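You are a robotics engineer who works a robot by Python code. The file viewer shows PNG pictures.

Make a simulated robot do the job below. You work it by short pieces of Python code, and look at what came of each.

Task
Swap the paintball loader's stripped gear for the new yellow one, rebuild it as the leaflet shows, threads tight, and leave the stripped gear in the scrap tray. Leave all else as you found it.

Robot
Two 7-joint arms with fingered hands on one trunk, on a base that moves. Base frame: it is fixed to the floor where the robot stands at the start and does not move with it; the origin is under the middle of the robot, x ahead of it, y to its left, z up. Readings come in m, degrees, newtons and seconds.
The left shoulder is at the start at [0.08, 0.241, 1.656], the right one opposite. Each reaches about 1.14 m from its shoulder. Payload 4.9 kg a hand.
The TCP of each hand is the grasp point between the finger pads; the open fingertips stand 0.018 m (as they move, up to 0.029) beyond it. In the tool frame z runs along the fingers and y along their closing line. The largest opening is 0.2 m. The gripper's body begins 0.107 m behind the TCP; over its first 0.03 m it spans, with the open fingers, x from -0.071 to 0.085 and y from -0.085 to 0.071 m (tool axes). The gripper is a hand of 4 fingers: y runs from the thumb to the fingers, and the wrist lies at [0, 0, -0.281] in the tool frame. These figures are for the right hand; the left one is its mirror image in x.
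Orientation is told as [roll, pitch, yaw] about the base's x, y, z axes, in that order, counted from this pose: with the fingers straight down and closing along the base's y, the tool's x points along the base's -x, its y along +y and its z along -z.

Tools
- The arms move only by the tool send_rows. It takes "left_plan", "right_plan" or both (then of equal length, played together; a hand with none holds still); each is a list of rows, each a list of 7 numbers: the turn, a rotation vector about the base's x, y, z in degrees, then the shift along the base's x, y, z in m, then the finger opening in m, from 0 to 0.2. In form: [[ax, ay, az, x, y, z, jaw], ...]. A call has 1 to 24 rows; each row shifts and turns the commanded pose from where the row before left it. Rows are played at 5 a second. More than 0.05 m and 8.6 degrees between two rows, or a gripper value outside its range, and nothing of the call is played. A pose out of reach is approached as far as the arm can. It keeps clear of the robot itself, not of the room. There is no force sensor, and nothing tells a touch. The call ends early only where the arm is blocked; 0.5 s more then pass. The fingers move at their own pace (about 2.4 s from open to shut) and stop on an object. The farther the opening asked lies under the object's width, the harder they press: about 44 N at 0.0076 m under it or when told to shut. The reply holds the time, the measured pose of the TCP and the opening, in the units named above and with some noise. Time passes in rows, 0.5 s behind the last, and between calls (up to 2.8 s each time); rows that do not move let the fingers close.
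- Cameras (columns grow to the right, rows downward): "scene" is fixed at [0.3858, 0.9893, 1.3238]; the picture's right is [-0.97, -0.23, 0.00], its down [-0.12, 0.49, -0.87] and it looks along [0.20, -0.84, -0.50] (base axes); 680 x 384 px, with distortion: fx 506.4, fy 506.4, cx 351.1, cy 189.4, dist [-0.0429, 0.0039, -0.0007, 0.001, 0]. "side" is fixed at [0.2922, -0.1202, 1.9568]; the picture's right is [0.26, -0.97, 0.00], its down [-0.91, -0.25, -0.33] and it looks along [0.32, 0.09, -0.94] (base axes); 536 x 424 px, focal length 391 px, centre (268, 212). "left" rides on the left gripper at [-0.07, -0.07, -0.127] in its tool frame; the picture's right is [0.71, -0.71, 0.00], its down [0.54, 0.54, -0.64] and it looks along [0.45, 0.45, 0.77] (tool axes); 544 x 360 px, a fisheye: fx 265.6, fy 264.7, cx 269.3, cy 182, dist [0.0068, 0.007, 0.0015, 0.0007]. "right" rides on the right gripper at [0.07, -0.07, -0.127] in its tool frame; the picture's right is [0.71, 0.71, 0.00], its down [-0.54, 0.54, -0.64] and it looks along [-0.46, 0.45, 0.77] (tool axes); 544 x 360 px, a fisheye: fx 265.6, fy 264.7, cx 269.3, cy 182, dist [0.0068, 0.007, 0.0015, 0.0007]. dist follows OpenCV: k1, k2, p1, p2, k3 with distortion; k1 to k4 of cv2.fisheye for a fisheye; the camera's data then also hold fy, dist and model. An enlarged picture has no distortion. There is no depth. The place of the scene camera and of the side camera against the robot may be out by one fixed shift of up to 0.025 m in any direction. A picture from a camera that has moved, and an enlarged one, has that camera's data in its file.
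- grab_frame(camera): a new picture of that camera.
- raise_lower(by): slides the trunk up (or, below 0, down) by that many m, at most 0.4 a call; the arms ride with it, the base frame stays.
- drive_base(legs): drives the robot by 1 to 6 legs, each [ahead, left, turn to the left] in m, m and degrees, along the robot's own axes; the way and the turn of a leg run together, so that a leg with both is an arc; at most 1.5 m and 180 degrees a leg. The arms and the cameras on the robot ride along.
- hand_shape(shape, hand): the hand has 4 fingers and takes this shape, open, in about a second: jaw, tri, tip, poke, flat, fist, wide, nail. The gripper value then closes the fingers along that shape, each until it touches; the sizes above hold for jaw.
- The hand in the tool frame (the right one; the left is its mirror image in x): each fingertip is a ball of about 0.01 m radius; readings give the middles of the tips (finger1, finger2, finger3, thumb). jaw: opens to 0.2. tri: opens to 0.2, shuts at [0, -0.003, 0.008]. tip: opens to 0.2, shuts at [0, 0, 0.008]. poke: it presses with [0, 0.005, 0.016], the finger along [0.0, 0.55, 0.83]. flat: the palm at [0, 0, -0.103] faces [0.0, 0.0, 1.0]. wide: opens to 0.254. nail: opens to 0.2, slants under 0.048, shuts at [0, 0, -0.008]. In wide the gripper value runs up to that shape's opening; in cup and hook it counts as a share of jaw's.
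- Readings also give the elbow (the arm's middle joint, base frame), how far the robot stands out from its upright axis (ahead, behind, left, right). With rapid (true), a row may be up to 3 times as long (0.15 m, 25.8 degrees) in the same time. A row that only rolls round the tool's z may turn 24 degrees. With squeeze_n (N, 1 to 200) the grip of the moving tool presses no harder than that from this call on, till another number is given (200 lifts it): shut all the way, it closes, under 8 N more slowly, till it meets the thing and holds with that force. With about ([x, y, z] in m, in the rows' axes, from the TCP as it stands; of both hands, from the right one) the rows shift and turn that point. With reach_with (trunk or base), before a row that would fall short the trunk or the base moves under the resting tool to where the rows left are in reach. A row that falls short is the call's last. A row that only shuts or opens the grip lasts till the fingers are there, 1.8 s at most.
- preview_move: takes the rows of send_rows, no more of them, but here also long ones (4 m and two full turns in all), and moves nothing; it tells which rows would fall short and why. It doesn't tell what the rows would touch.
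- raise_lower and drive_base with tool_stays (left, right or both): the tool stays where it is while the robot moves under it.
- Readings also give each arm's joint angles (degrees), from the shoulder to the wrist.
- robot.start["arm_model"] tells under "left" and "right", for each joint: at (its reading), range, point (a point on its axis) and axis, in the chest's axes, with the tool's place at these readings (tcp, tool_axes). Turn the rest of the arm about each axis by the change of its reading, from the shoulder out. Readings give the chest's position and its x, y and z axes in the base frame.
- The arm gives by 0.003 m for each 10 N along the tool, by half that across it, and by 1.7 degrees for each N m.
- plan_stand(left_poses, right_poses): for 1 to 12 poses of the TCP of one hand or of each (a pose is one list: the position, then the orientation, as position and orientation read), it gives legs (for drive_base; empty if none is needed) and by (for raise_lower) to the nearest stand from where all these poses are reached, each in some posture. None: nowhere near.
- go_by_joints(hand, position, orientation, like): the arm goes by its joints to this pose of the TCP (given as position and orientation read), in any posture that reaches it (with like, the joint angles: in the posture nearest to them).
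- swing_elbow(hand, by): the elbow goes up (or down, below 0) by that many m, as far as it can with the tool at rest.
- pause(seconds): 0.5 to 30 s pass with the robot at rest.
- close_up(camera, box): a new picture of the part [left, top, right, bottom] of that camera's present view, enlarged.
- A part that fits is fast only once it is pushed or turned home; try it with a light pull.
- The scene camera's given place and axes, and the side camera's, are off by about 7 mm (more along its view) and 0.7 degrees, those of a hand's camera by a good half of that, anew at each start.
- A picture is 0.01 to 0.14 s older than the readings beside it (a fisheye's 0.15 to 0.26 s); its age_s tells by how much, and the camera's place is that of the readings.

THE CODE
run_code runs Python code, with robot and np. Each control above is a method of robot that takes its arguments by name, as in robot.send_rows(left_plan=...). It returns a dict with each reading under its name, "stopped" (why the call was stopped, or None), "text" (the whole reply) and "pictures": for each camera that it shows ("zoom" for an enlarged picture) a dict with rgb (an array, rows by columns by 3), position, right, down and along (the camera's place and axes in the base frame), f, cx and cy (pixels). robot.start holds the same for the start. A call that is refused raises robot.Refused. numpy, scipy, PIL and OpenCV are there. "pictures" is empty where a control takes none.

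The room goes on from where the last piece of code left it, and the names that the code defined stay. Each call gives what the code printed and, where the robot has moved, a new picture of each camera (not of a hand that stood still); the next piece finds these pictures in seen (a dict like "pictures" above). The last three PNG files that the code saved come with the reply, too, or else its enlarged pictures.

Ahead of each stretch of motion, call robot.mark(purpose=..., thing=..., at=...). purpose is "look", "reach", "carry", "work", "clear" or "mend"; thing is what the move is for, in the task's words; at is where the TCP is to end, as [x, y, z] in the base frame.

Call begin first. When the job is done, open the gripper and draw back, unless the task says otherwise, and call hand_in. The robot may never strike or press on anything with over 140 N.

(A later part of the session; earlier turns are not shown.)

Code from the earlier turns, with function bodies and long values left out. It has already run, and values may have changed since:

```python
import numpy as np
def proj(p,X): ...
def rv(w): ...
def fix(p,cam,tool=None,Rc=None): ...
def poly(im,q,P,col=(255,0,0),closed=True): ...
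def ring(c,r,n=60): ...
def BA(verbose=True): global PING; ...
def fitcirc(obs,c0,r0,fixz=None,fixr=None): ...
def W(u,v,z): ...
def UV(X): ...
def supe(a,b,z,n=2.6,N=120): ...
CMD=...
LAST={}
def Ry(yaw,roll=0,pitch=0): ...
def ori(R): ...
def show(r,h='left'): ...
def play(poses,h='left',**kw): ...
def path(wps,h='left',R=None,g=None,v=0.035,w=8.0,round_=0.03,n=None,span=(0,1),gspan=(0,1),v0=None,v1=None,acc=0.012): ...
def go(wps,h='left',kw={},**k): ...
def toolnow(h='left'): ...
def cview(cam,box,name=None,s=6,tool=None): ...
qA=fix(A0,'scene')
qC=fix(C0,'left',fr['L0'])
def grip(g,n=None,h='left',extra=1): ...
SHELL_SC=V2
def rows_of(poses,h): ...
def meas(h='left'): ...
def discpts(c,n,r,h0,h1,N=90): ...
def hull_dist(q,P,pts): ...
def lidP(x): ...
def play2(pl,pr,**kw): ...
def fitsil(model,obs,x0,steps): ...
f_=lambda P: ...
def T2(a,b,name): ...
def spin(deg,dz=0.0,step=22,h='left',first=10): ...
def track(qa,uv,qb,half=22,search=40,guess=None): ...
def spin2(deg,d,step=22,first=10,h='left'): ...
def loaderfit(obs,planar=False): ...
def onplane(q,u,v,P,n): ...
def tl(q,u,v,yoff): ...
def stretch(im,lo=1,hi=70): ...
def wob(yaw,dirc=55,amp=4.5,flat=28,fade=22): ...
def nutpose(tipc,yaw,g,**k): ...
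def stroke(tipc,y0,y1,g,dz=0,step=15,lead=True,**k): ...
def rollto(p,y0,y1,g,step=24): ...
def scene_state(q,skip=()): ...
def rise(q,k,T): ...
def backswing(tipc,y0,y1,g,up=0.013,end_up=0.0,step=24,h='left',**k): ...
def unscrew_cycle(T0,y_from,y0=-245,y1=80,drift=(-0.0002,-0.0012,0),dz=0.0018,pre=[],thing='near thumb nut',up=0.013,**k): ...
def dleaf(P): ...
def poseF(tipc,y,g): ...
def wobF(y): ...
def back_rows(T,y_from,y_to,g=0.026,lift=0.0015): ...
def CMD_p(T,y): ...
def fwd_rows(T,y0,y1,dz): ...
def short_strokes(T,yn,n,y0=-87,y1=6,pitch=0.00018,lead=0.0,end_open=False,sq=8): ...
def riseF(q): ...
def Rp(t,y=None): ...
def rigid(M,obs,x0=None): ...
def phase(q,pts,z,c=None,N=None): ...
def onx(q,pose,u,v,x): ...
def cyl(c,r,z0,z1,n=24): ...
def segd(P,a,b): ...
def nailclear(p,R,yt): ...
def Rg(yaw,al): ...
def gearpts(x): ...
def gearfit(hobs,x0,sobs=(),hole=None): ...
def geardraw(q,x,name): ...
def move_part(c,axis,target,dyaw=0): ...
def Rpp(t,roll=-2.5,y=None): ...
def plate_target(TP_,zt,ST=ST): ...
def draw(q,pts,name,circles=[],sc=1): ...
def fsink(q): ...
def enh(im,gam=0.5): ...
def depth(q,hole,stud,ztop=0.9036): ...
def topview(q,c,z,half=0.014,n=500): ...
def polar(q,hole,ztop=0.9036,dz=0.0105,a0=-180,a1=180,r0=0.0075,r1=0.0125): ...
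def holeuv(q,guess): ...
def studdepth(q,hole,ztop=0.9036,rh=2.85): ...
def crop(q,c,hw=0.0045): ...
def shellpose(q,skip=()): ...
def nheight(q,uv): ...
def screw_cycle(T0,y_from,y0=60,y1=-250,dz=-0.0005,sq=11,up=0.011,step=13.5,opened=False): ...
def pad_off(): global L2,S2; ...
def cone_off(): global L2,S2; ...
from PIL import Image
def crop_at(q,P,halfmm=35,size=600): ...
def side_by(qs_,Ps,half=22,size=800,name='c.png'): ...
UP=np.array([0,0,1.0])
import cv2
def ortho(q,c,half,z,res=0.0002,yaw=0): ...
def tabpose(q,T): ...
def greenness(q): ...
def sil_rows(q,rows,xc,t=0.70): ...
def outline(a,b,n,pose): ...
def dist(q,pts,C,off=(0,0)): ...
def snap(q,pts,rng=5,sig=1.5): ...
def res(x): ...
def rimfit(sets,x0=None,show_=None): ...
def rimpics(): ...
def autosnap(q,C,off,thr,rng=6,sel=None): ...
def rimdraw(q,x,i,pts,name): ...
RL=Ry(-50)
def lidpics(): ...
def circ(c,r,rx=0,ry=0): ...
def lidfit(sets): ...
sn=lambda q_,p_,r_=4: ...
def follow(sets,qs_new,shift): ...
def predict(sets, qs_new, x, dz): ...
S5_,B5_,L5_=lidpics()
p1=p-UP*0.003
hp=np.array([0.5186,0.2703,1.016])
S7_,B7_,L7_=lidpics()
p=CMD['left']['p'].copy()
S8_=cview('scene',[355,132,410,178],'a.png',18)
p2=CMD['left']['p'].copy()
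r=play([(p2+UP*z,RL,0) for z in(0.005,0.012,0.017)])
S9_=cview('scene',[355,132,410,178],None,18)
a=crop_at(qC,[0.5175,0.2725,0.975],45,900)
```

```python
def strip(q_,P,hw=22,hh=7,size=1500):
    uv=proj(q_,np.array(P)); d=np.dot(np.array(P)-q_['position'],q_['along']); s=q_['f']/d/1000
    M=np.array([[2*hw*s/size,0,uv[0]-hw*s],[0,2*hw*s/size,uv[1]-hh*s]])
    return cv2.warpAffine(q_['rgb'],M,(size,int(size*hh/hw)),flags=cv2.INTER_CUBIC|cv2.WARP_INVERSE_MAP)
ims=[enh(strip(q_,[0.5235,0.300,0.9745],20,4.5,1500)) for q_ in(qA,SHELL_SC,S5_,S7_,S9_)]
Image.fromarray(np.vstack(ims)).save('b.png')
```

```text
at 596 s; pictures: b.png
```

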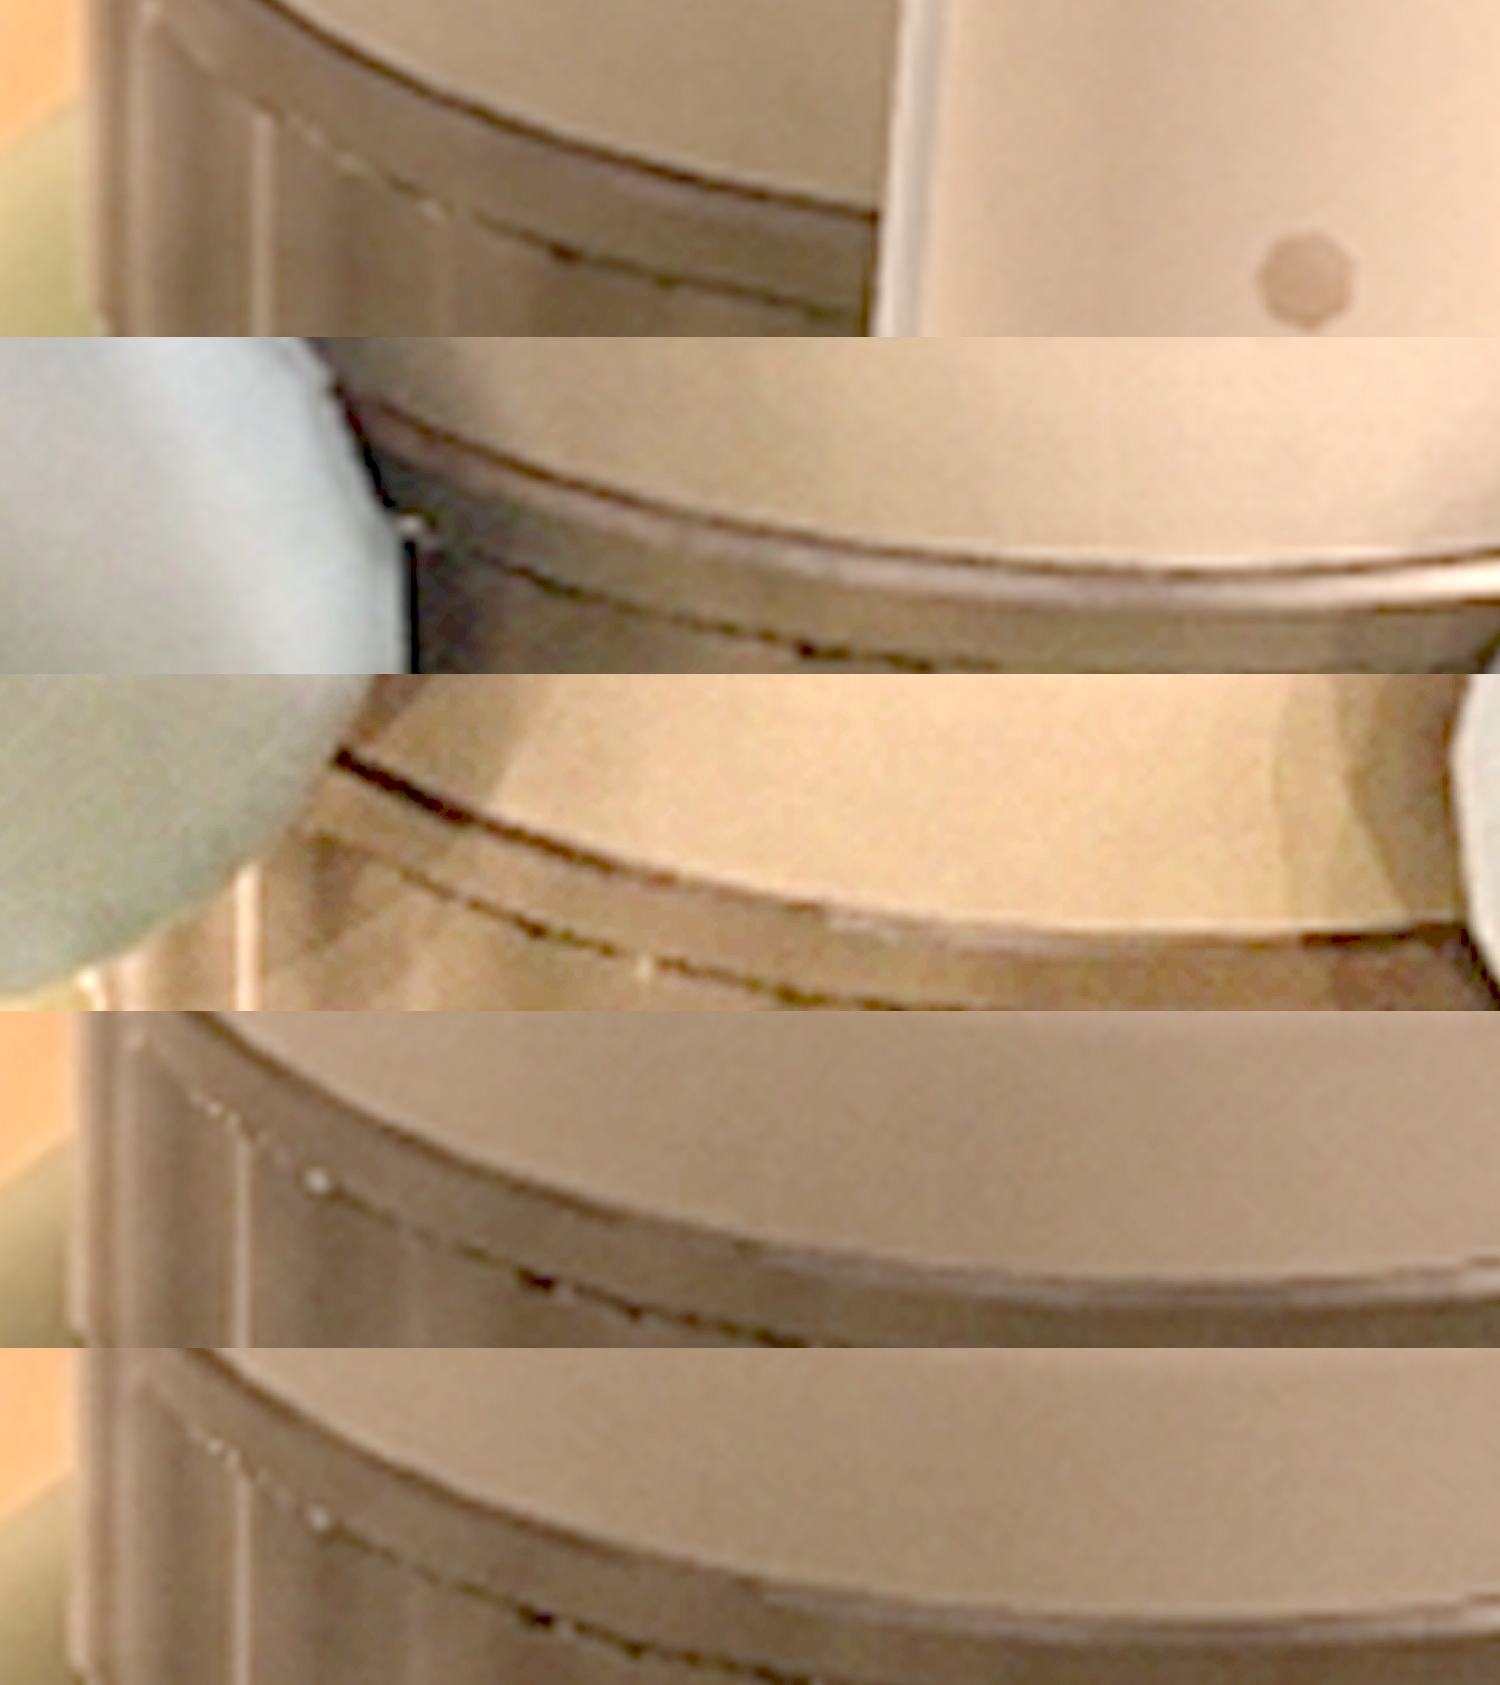

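```python
p=CMD['left']['p'].copy(); GP=np.array([0.5177,0.2708,0.9938])
robot.mark(purpose='work',thing='lid',at=GP.tolist())
r=play([(p+UP*0.002,RL,0.068),(p+UP*0.002,RL,0.068),((p+GP)/2,RL,0.068),(GP+UP*0.003,RL,0.068),(GP,RL,0.068),(GP,RL,0.0)],squeeze_n=9)
print(r['left_fingertips'])
S10_,B10_,L10_=lidpics()
r=play([(GP+UP*0.0015,RL,0),(GP+UP*0.003,RL,0)])
print(r['left_fingertips'])
S11_,B11_,L11_=lidpics()
side_by([S10_,S11_],[[0.5175,0.2725,0.975]]*2,40,900,'b.png')
print('collar',track(S10_,(420,665),S11_,half=70,search=40)[1:],'lid',track(S10_,(560,140),S11_,half=60,search=40)[1:],'finger',track(S10_,(735,358),S11_,half=50,search=50)[1:])
```

```text
t 598.7 stop None pos [0.517, 0.2742, 0.9916] ori [-0.2, 0.2, -50.0] open 0.0514 | cmd [0.5177 0.2708 0.9938] [  0.   0. -50.] d(mm) [-0.7  3.4 -2.2]
[[-0.0363, 0.0003, 0.0083], [-0.0001, 0.0366, 0.0088], [0.0354, -0.0005, 0.0085], [0.0002, -0.0353, 0.0079]]
t 599.6 stop None pos [0.5169, 0.2753, 0.9937] ori [-0.3, 0.2, -50.0] open 0.0515 | cmd [0.5177 0.2708 0.9968] [  0.   0. -50.] d(mm) [-0.8  4.5 -3.1]
[[-0.0362, -0.0001, 0.0077], [-0.0001, 0.0366, 0.0088], [0.035, 0.0006, 0.0077], [0.0002, -0.0353, 0.0079]]
collar (array([ -0.8499, -10.8451], dtype=float32), 0.91) lid (array([  4.0258, -17.0727], dtype=float32), 0.9) finger (array([ -0.7675, -20.4423], dtype=float32), 0.94)
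at 600 s; pictures: scene, left, side, a.png, l.png, b.png
```

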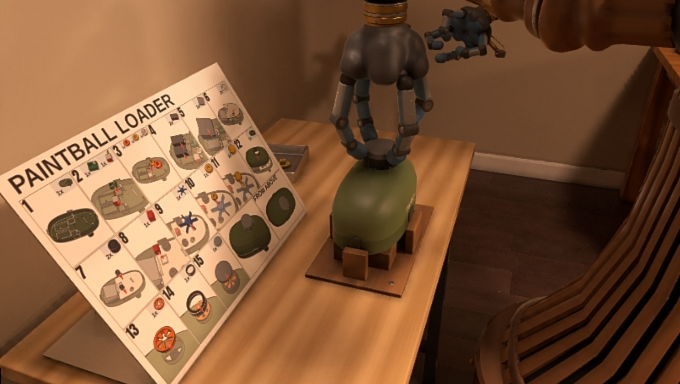

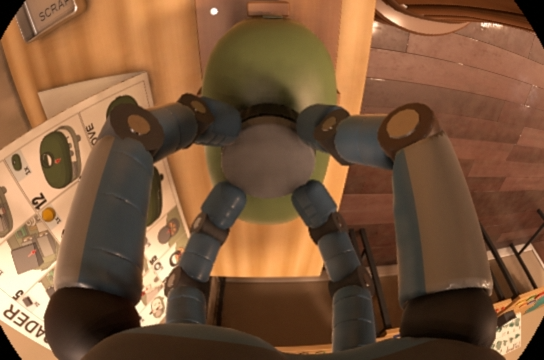

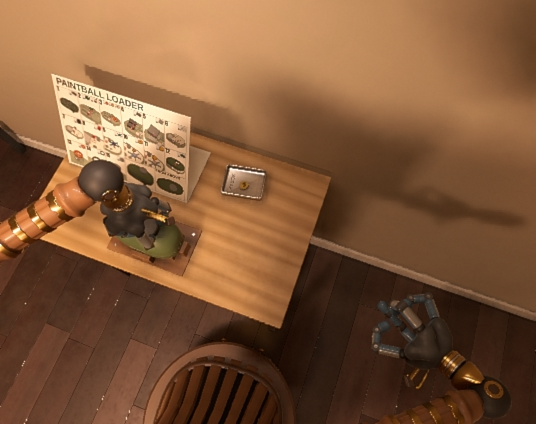

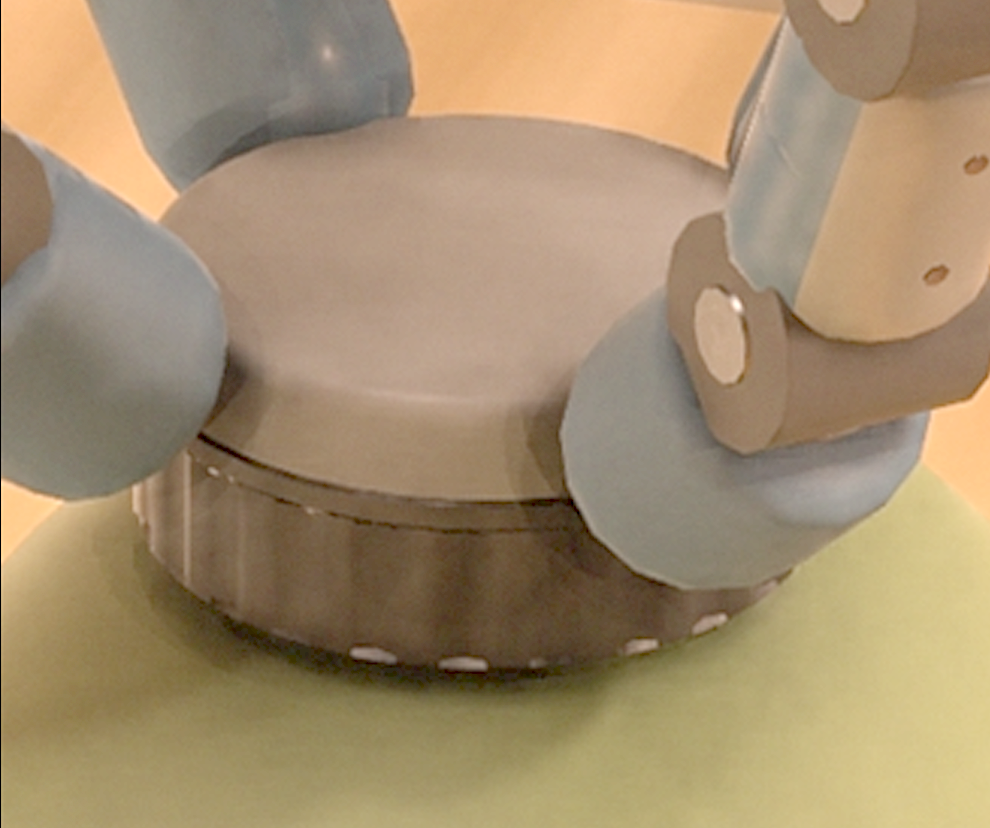

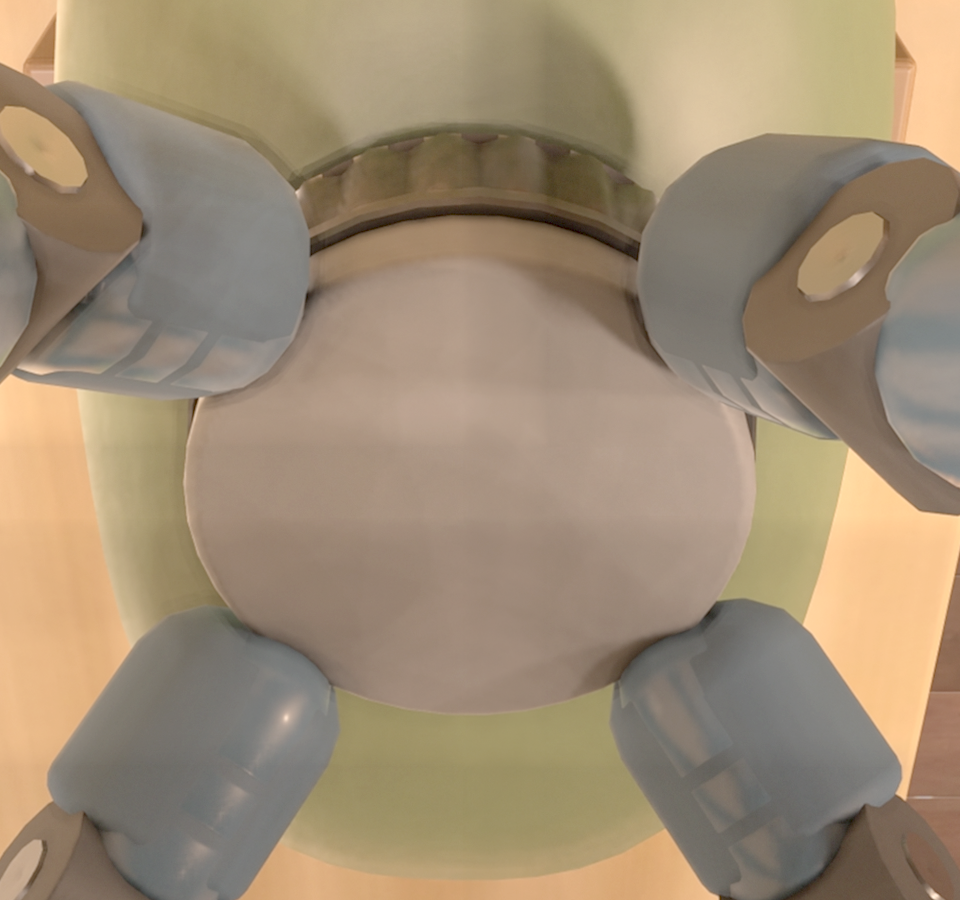

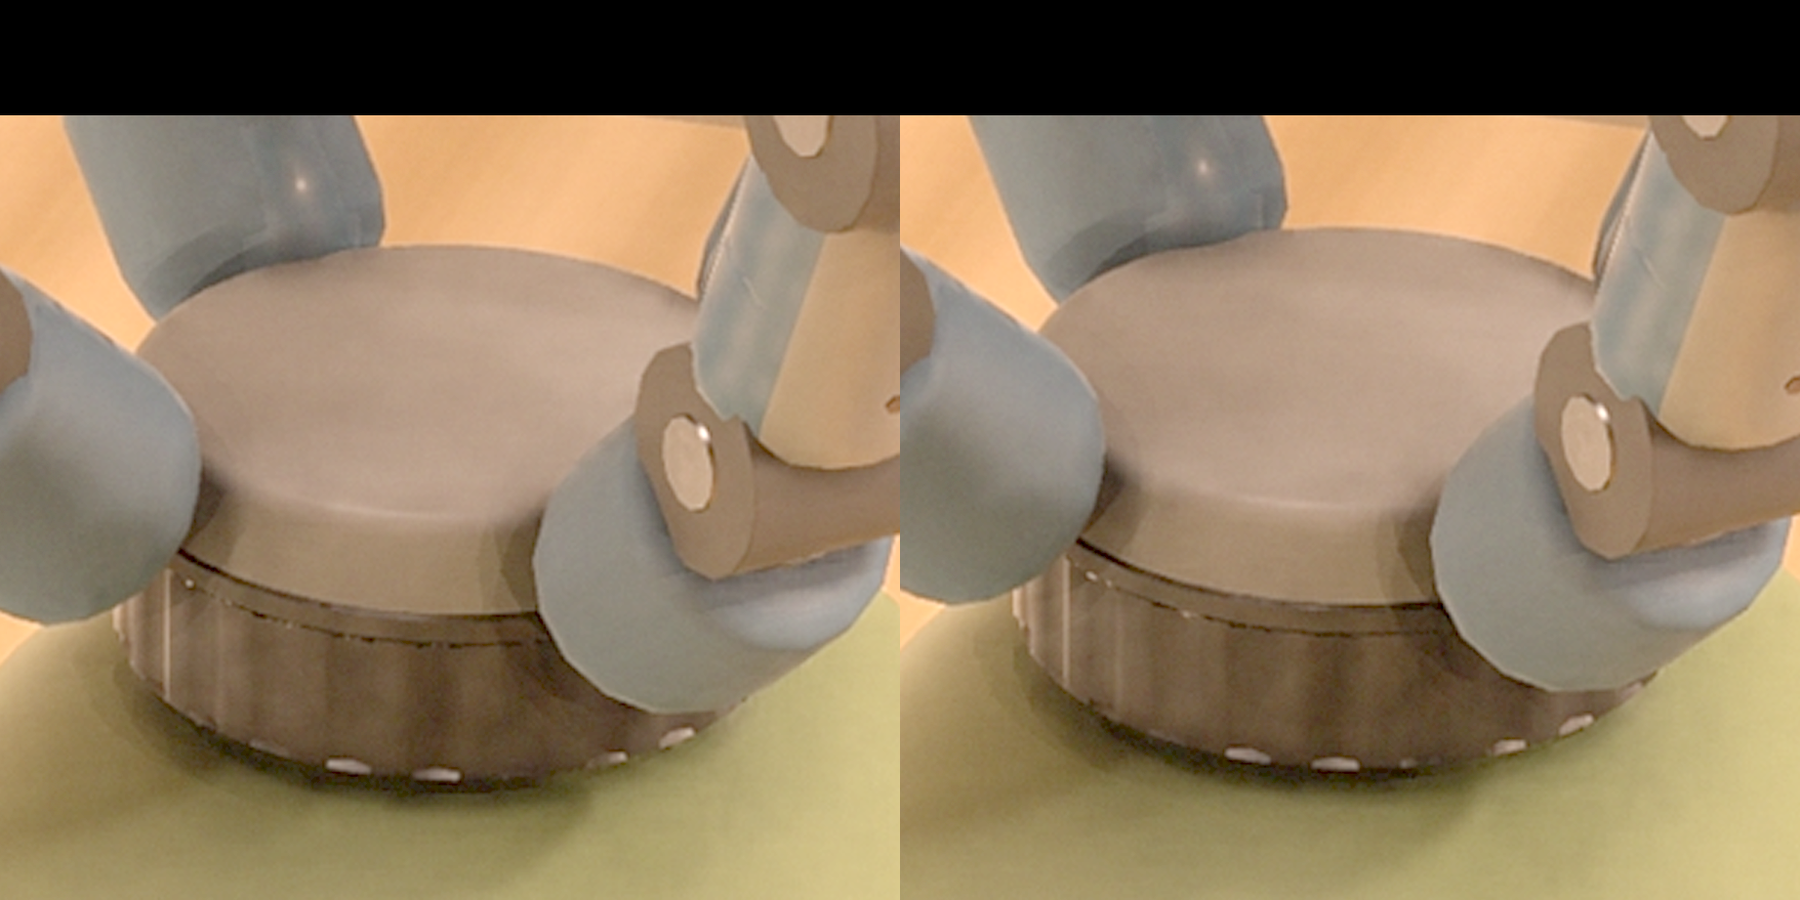

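```python
E=np.array([0.44,0.36,1.13])
robot.mark(purpose='clear',thing='paintball loader',at=E.tolist())
p1=GP-UP*0.001
poses=[(GP+UP*0.001,RL,0),(p1,RL,0),(p1,RL,0.072)]
sv=dict(CMD['left']); CMD['left'].update(p=p1,g=0.072)
pp=path([p1+UP*0.06,E],g=0.13,v=0.035,v0=0.008,v1=0.008,round_=0.03)
CMD['left'].update(sv)
r=play(poses+pp)
r=robot.hand_shape(shape='jaw',hand='right'); LAST.update(r); CMD['right']['g']=0.2
F1=cview('scene',[300,125,445,305],'a.png',7)
F2=cview('side',[95,150,285,285],'b.png',7)
F3=cview('side',[215,158,275,206],'c.png',16)
```

```text
t 603.2 stop None pos [0.4389, 0.3642, 1.1281] ori [-0.2, 0.1, -50.0] open 0.1294 | cmd [0.44 0.36 1.13] [  0.   0. -50.] d(mm) [-1.1  4.2 -1.9]
at 604 s; pictures: scene, right, left, side, a.png, b.png, c.png
```

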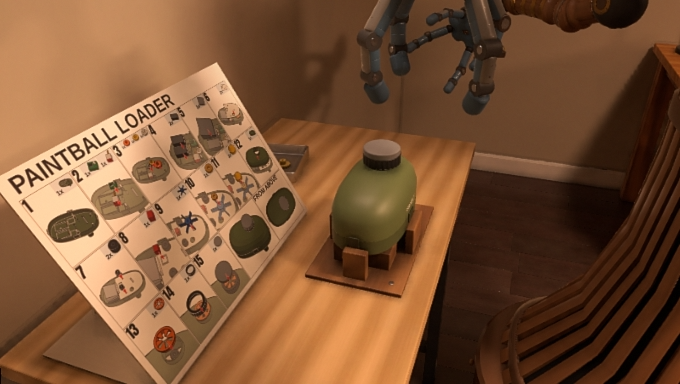

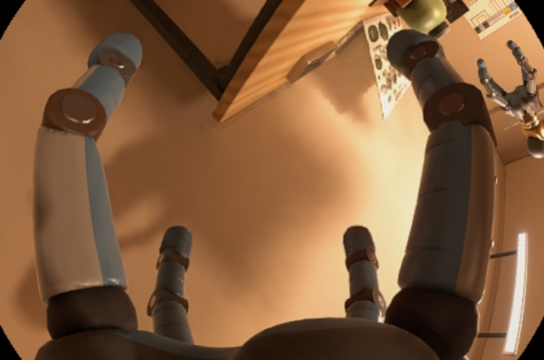

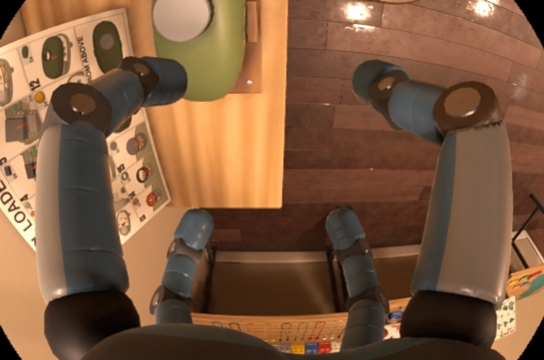

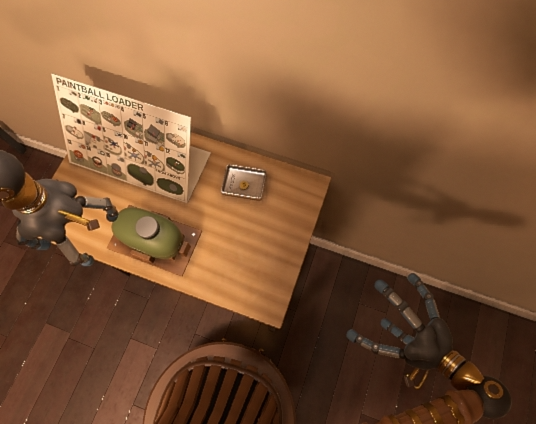

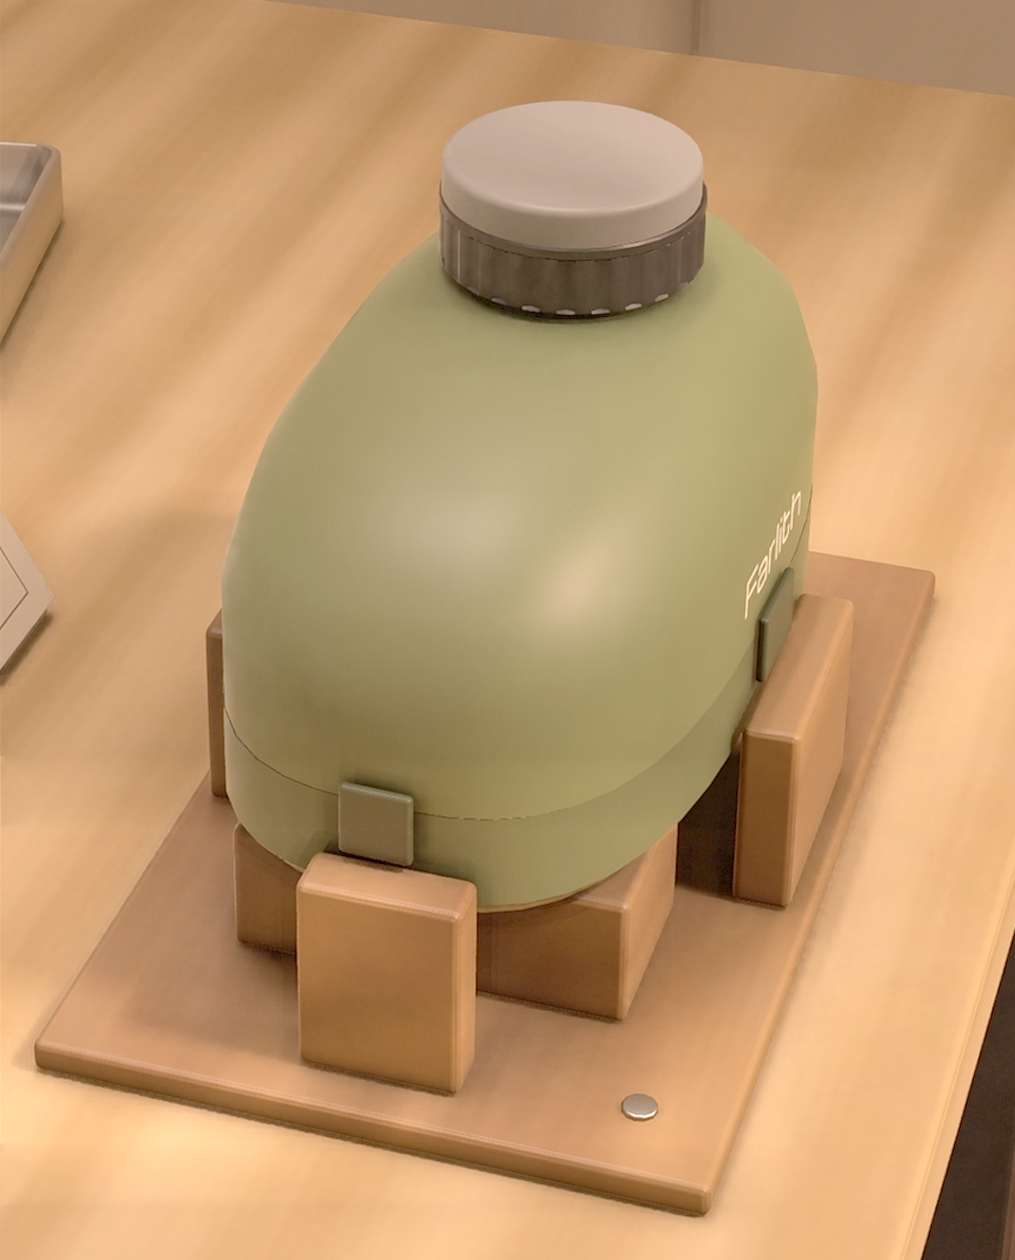

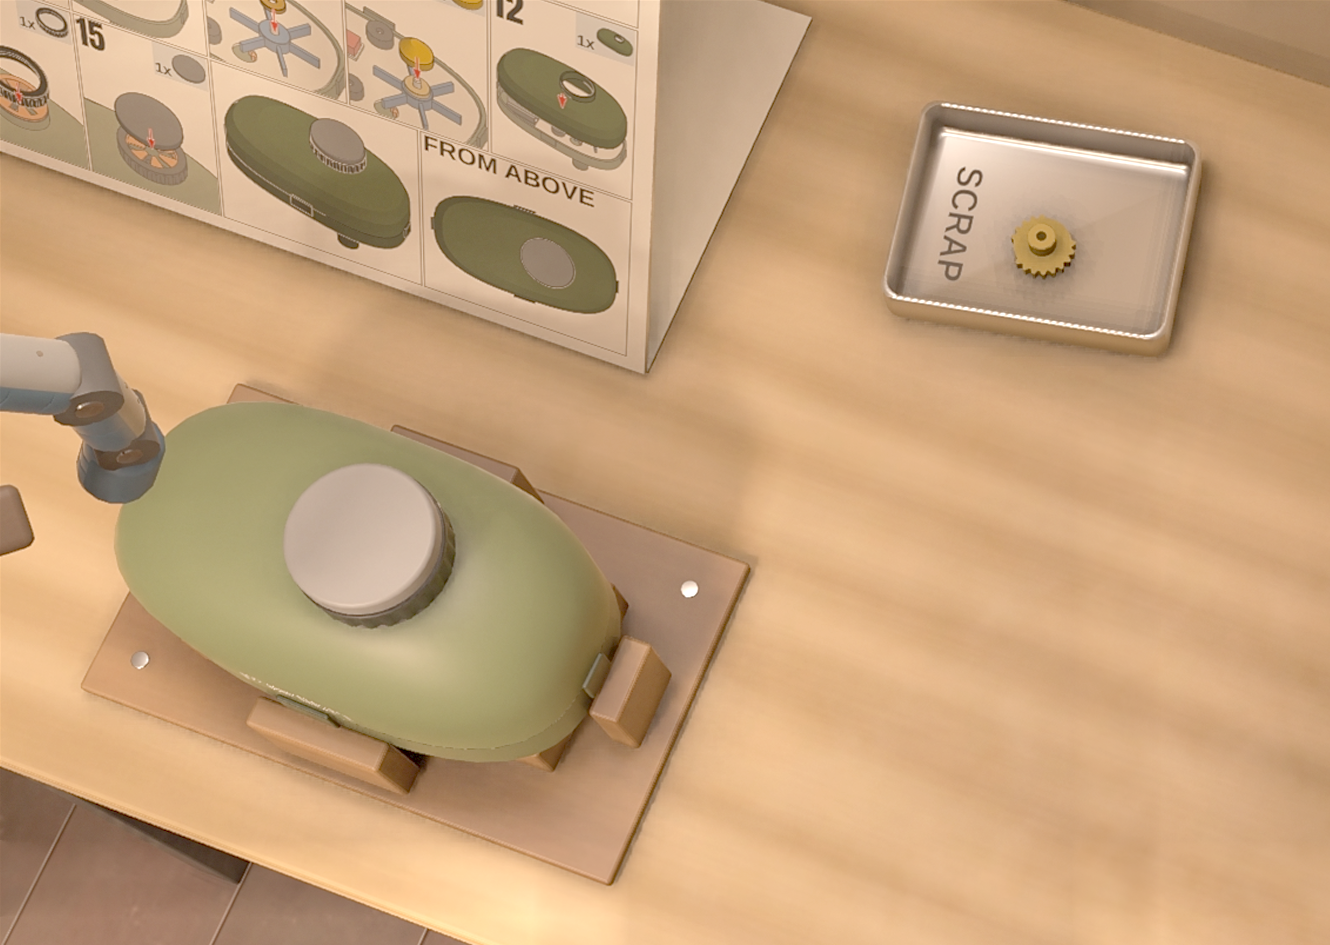

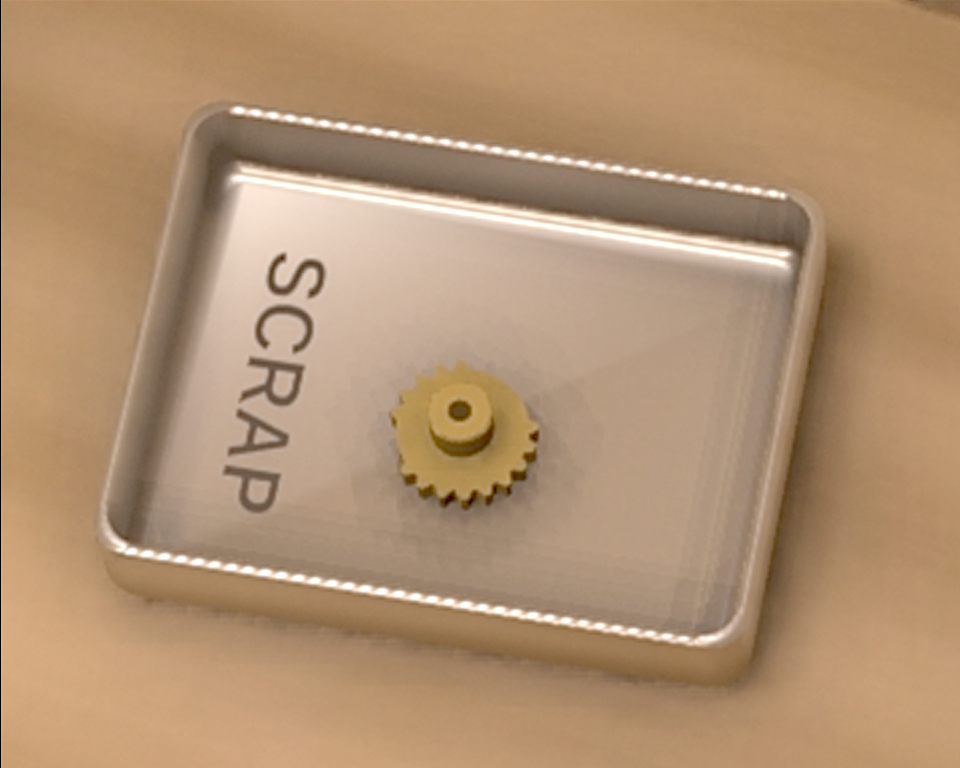

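```python
S12_=cview('scene',[355,132,410,178],None,18)
side_by([S9_,S12_],[[0.5175,0.2725,0.972]]*2,36,800,'a.png')
st=robot.start['pictures']; n1=robot.grab_frame(camera='scene')['pictures']['scene']; n2=robot.grab_frame(camera='side')['pictures']['side']
Image.fromarray(np.hstack([enh(st['scene']['rgb']),enh(n1['rgb'])])).resize((2040,576),Image.LANCZOS).save('b.png')
Image.fromarray(np.hstack([enh(st['side']['rgb']),enh(n2['rgb'])])).resize((1876,742),Image.LANCZOS).save('c.png')
print('collar',track(S9_,(420,665),S12_,half=70,search=40)[1:],'lid',track(S9_,(175,330),S12_,half=50,search=40)[1:],track(S9_,(740,380),S12_,half=60,search=40)[1:])
```

```text
collar (array([0.174 , 0.8666], dtype=float32), 0.92) lid (array([2.7357, 1.334 ], dtype=float32), 0.88) (array([2.5784, 0.5374], dtype=float32), 0.92)
at 604 s; pictures: a.png, c.png
```

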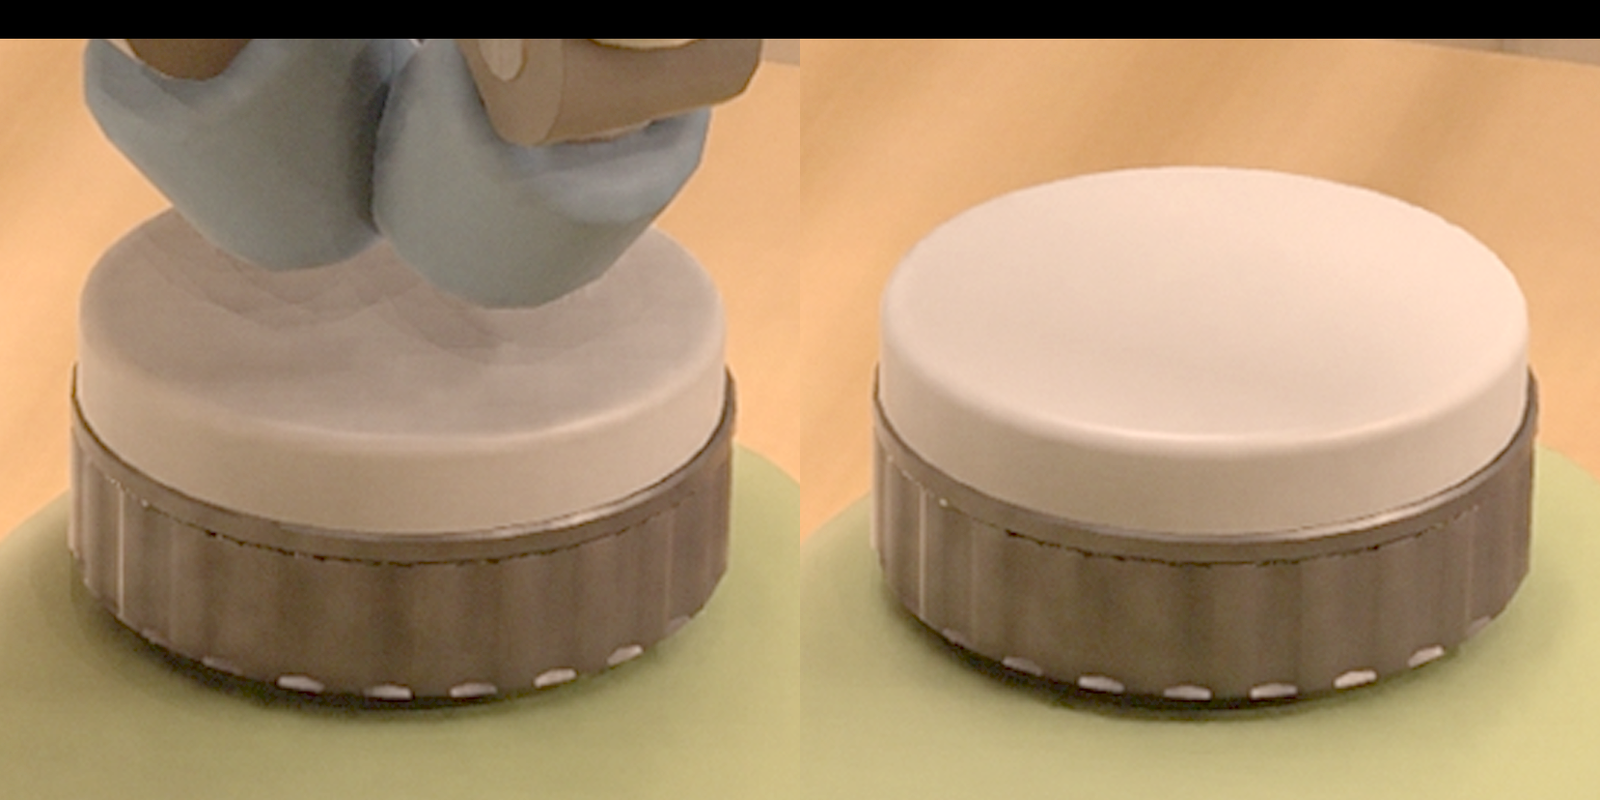

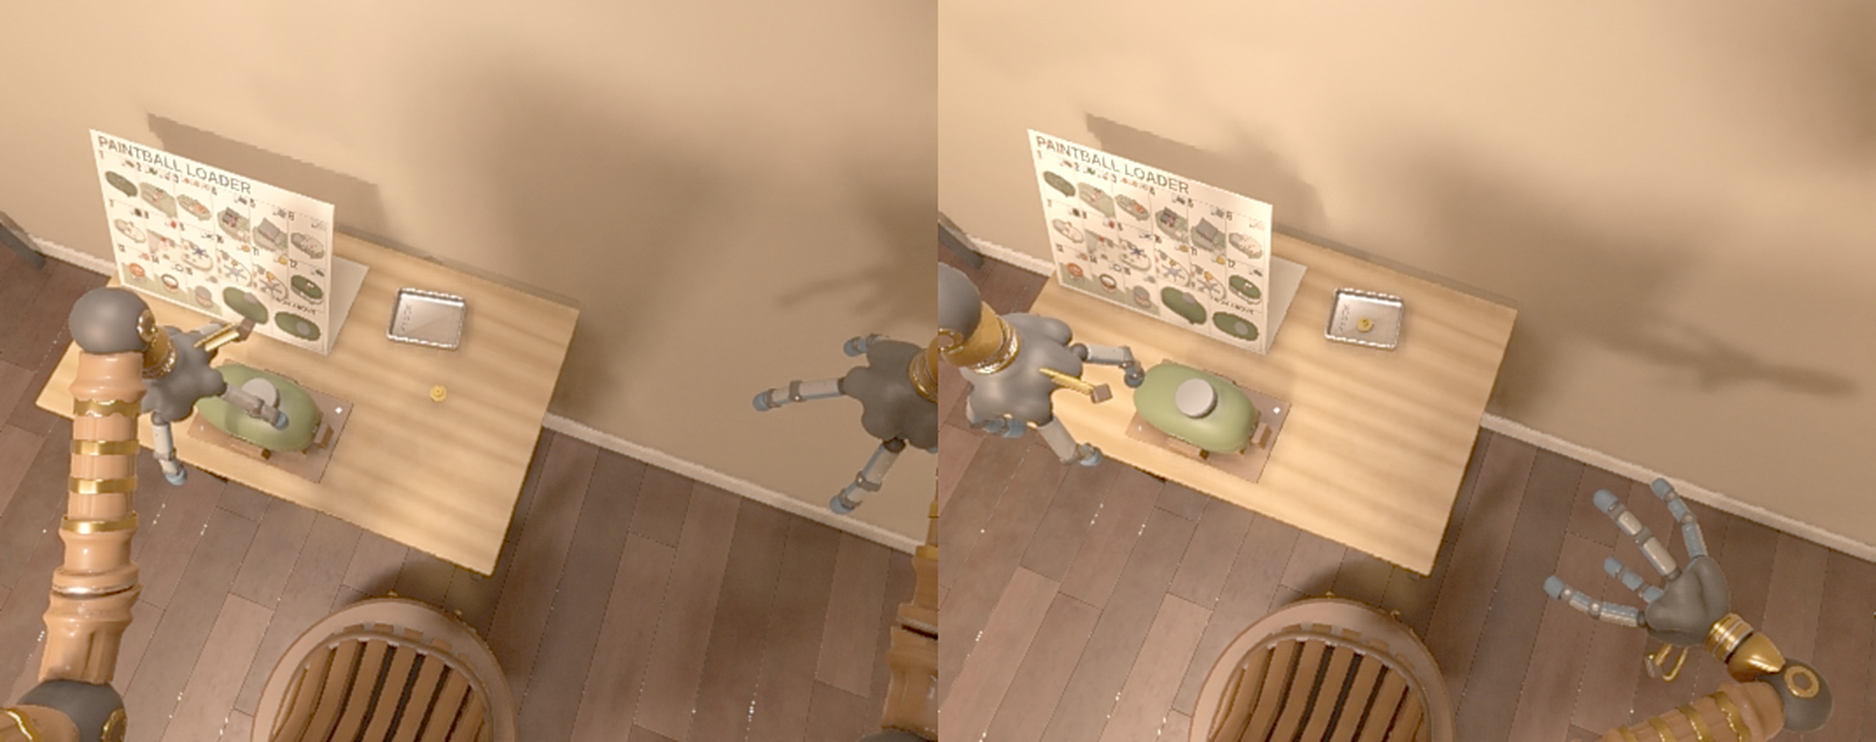

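Request:
hand_in()

```text
Handed in.
```

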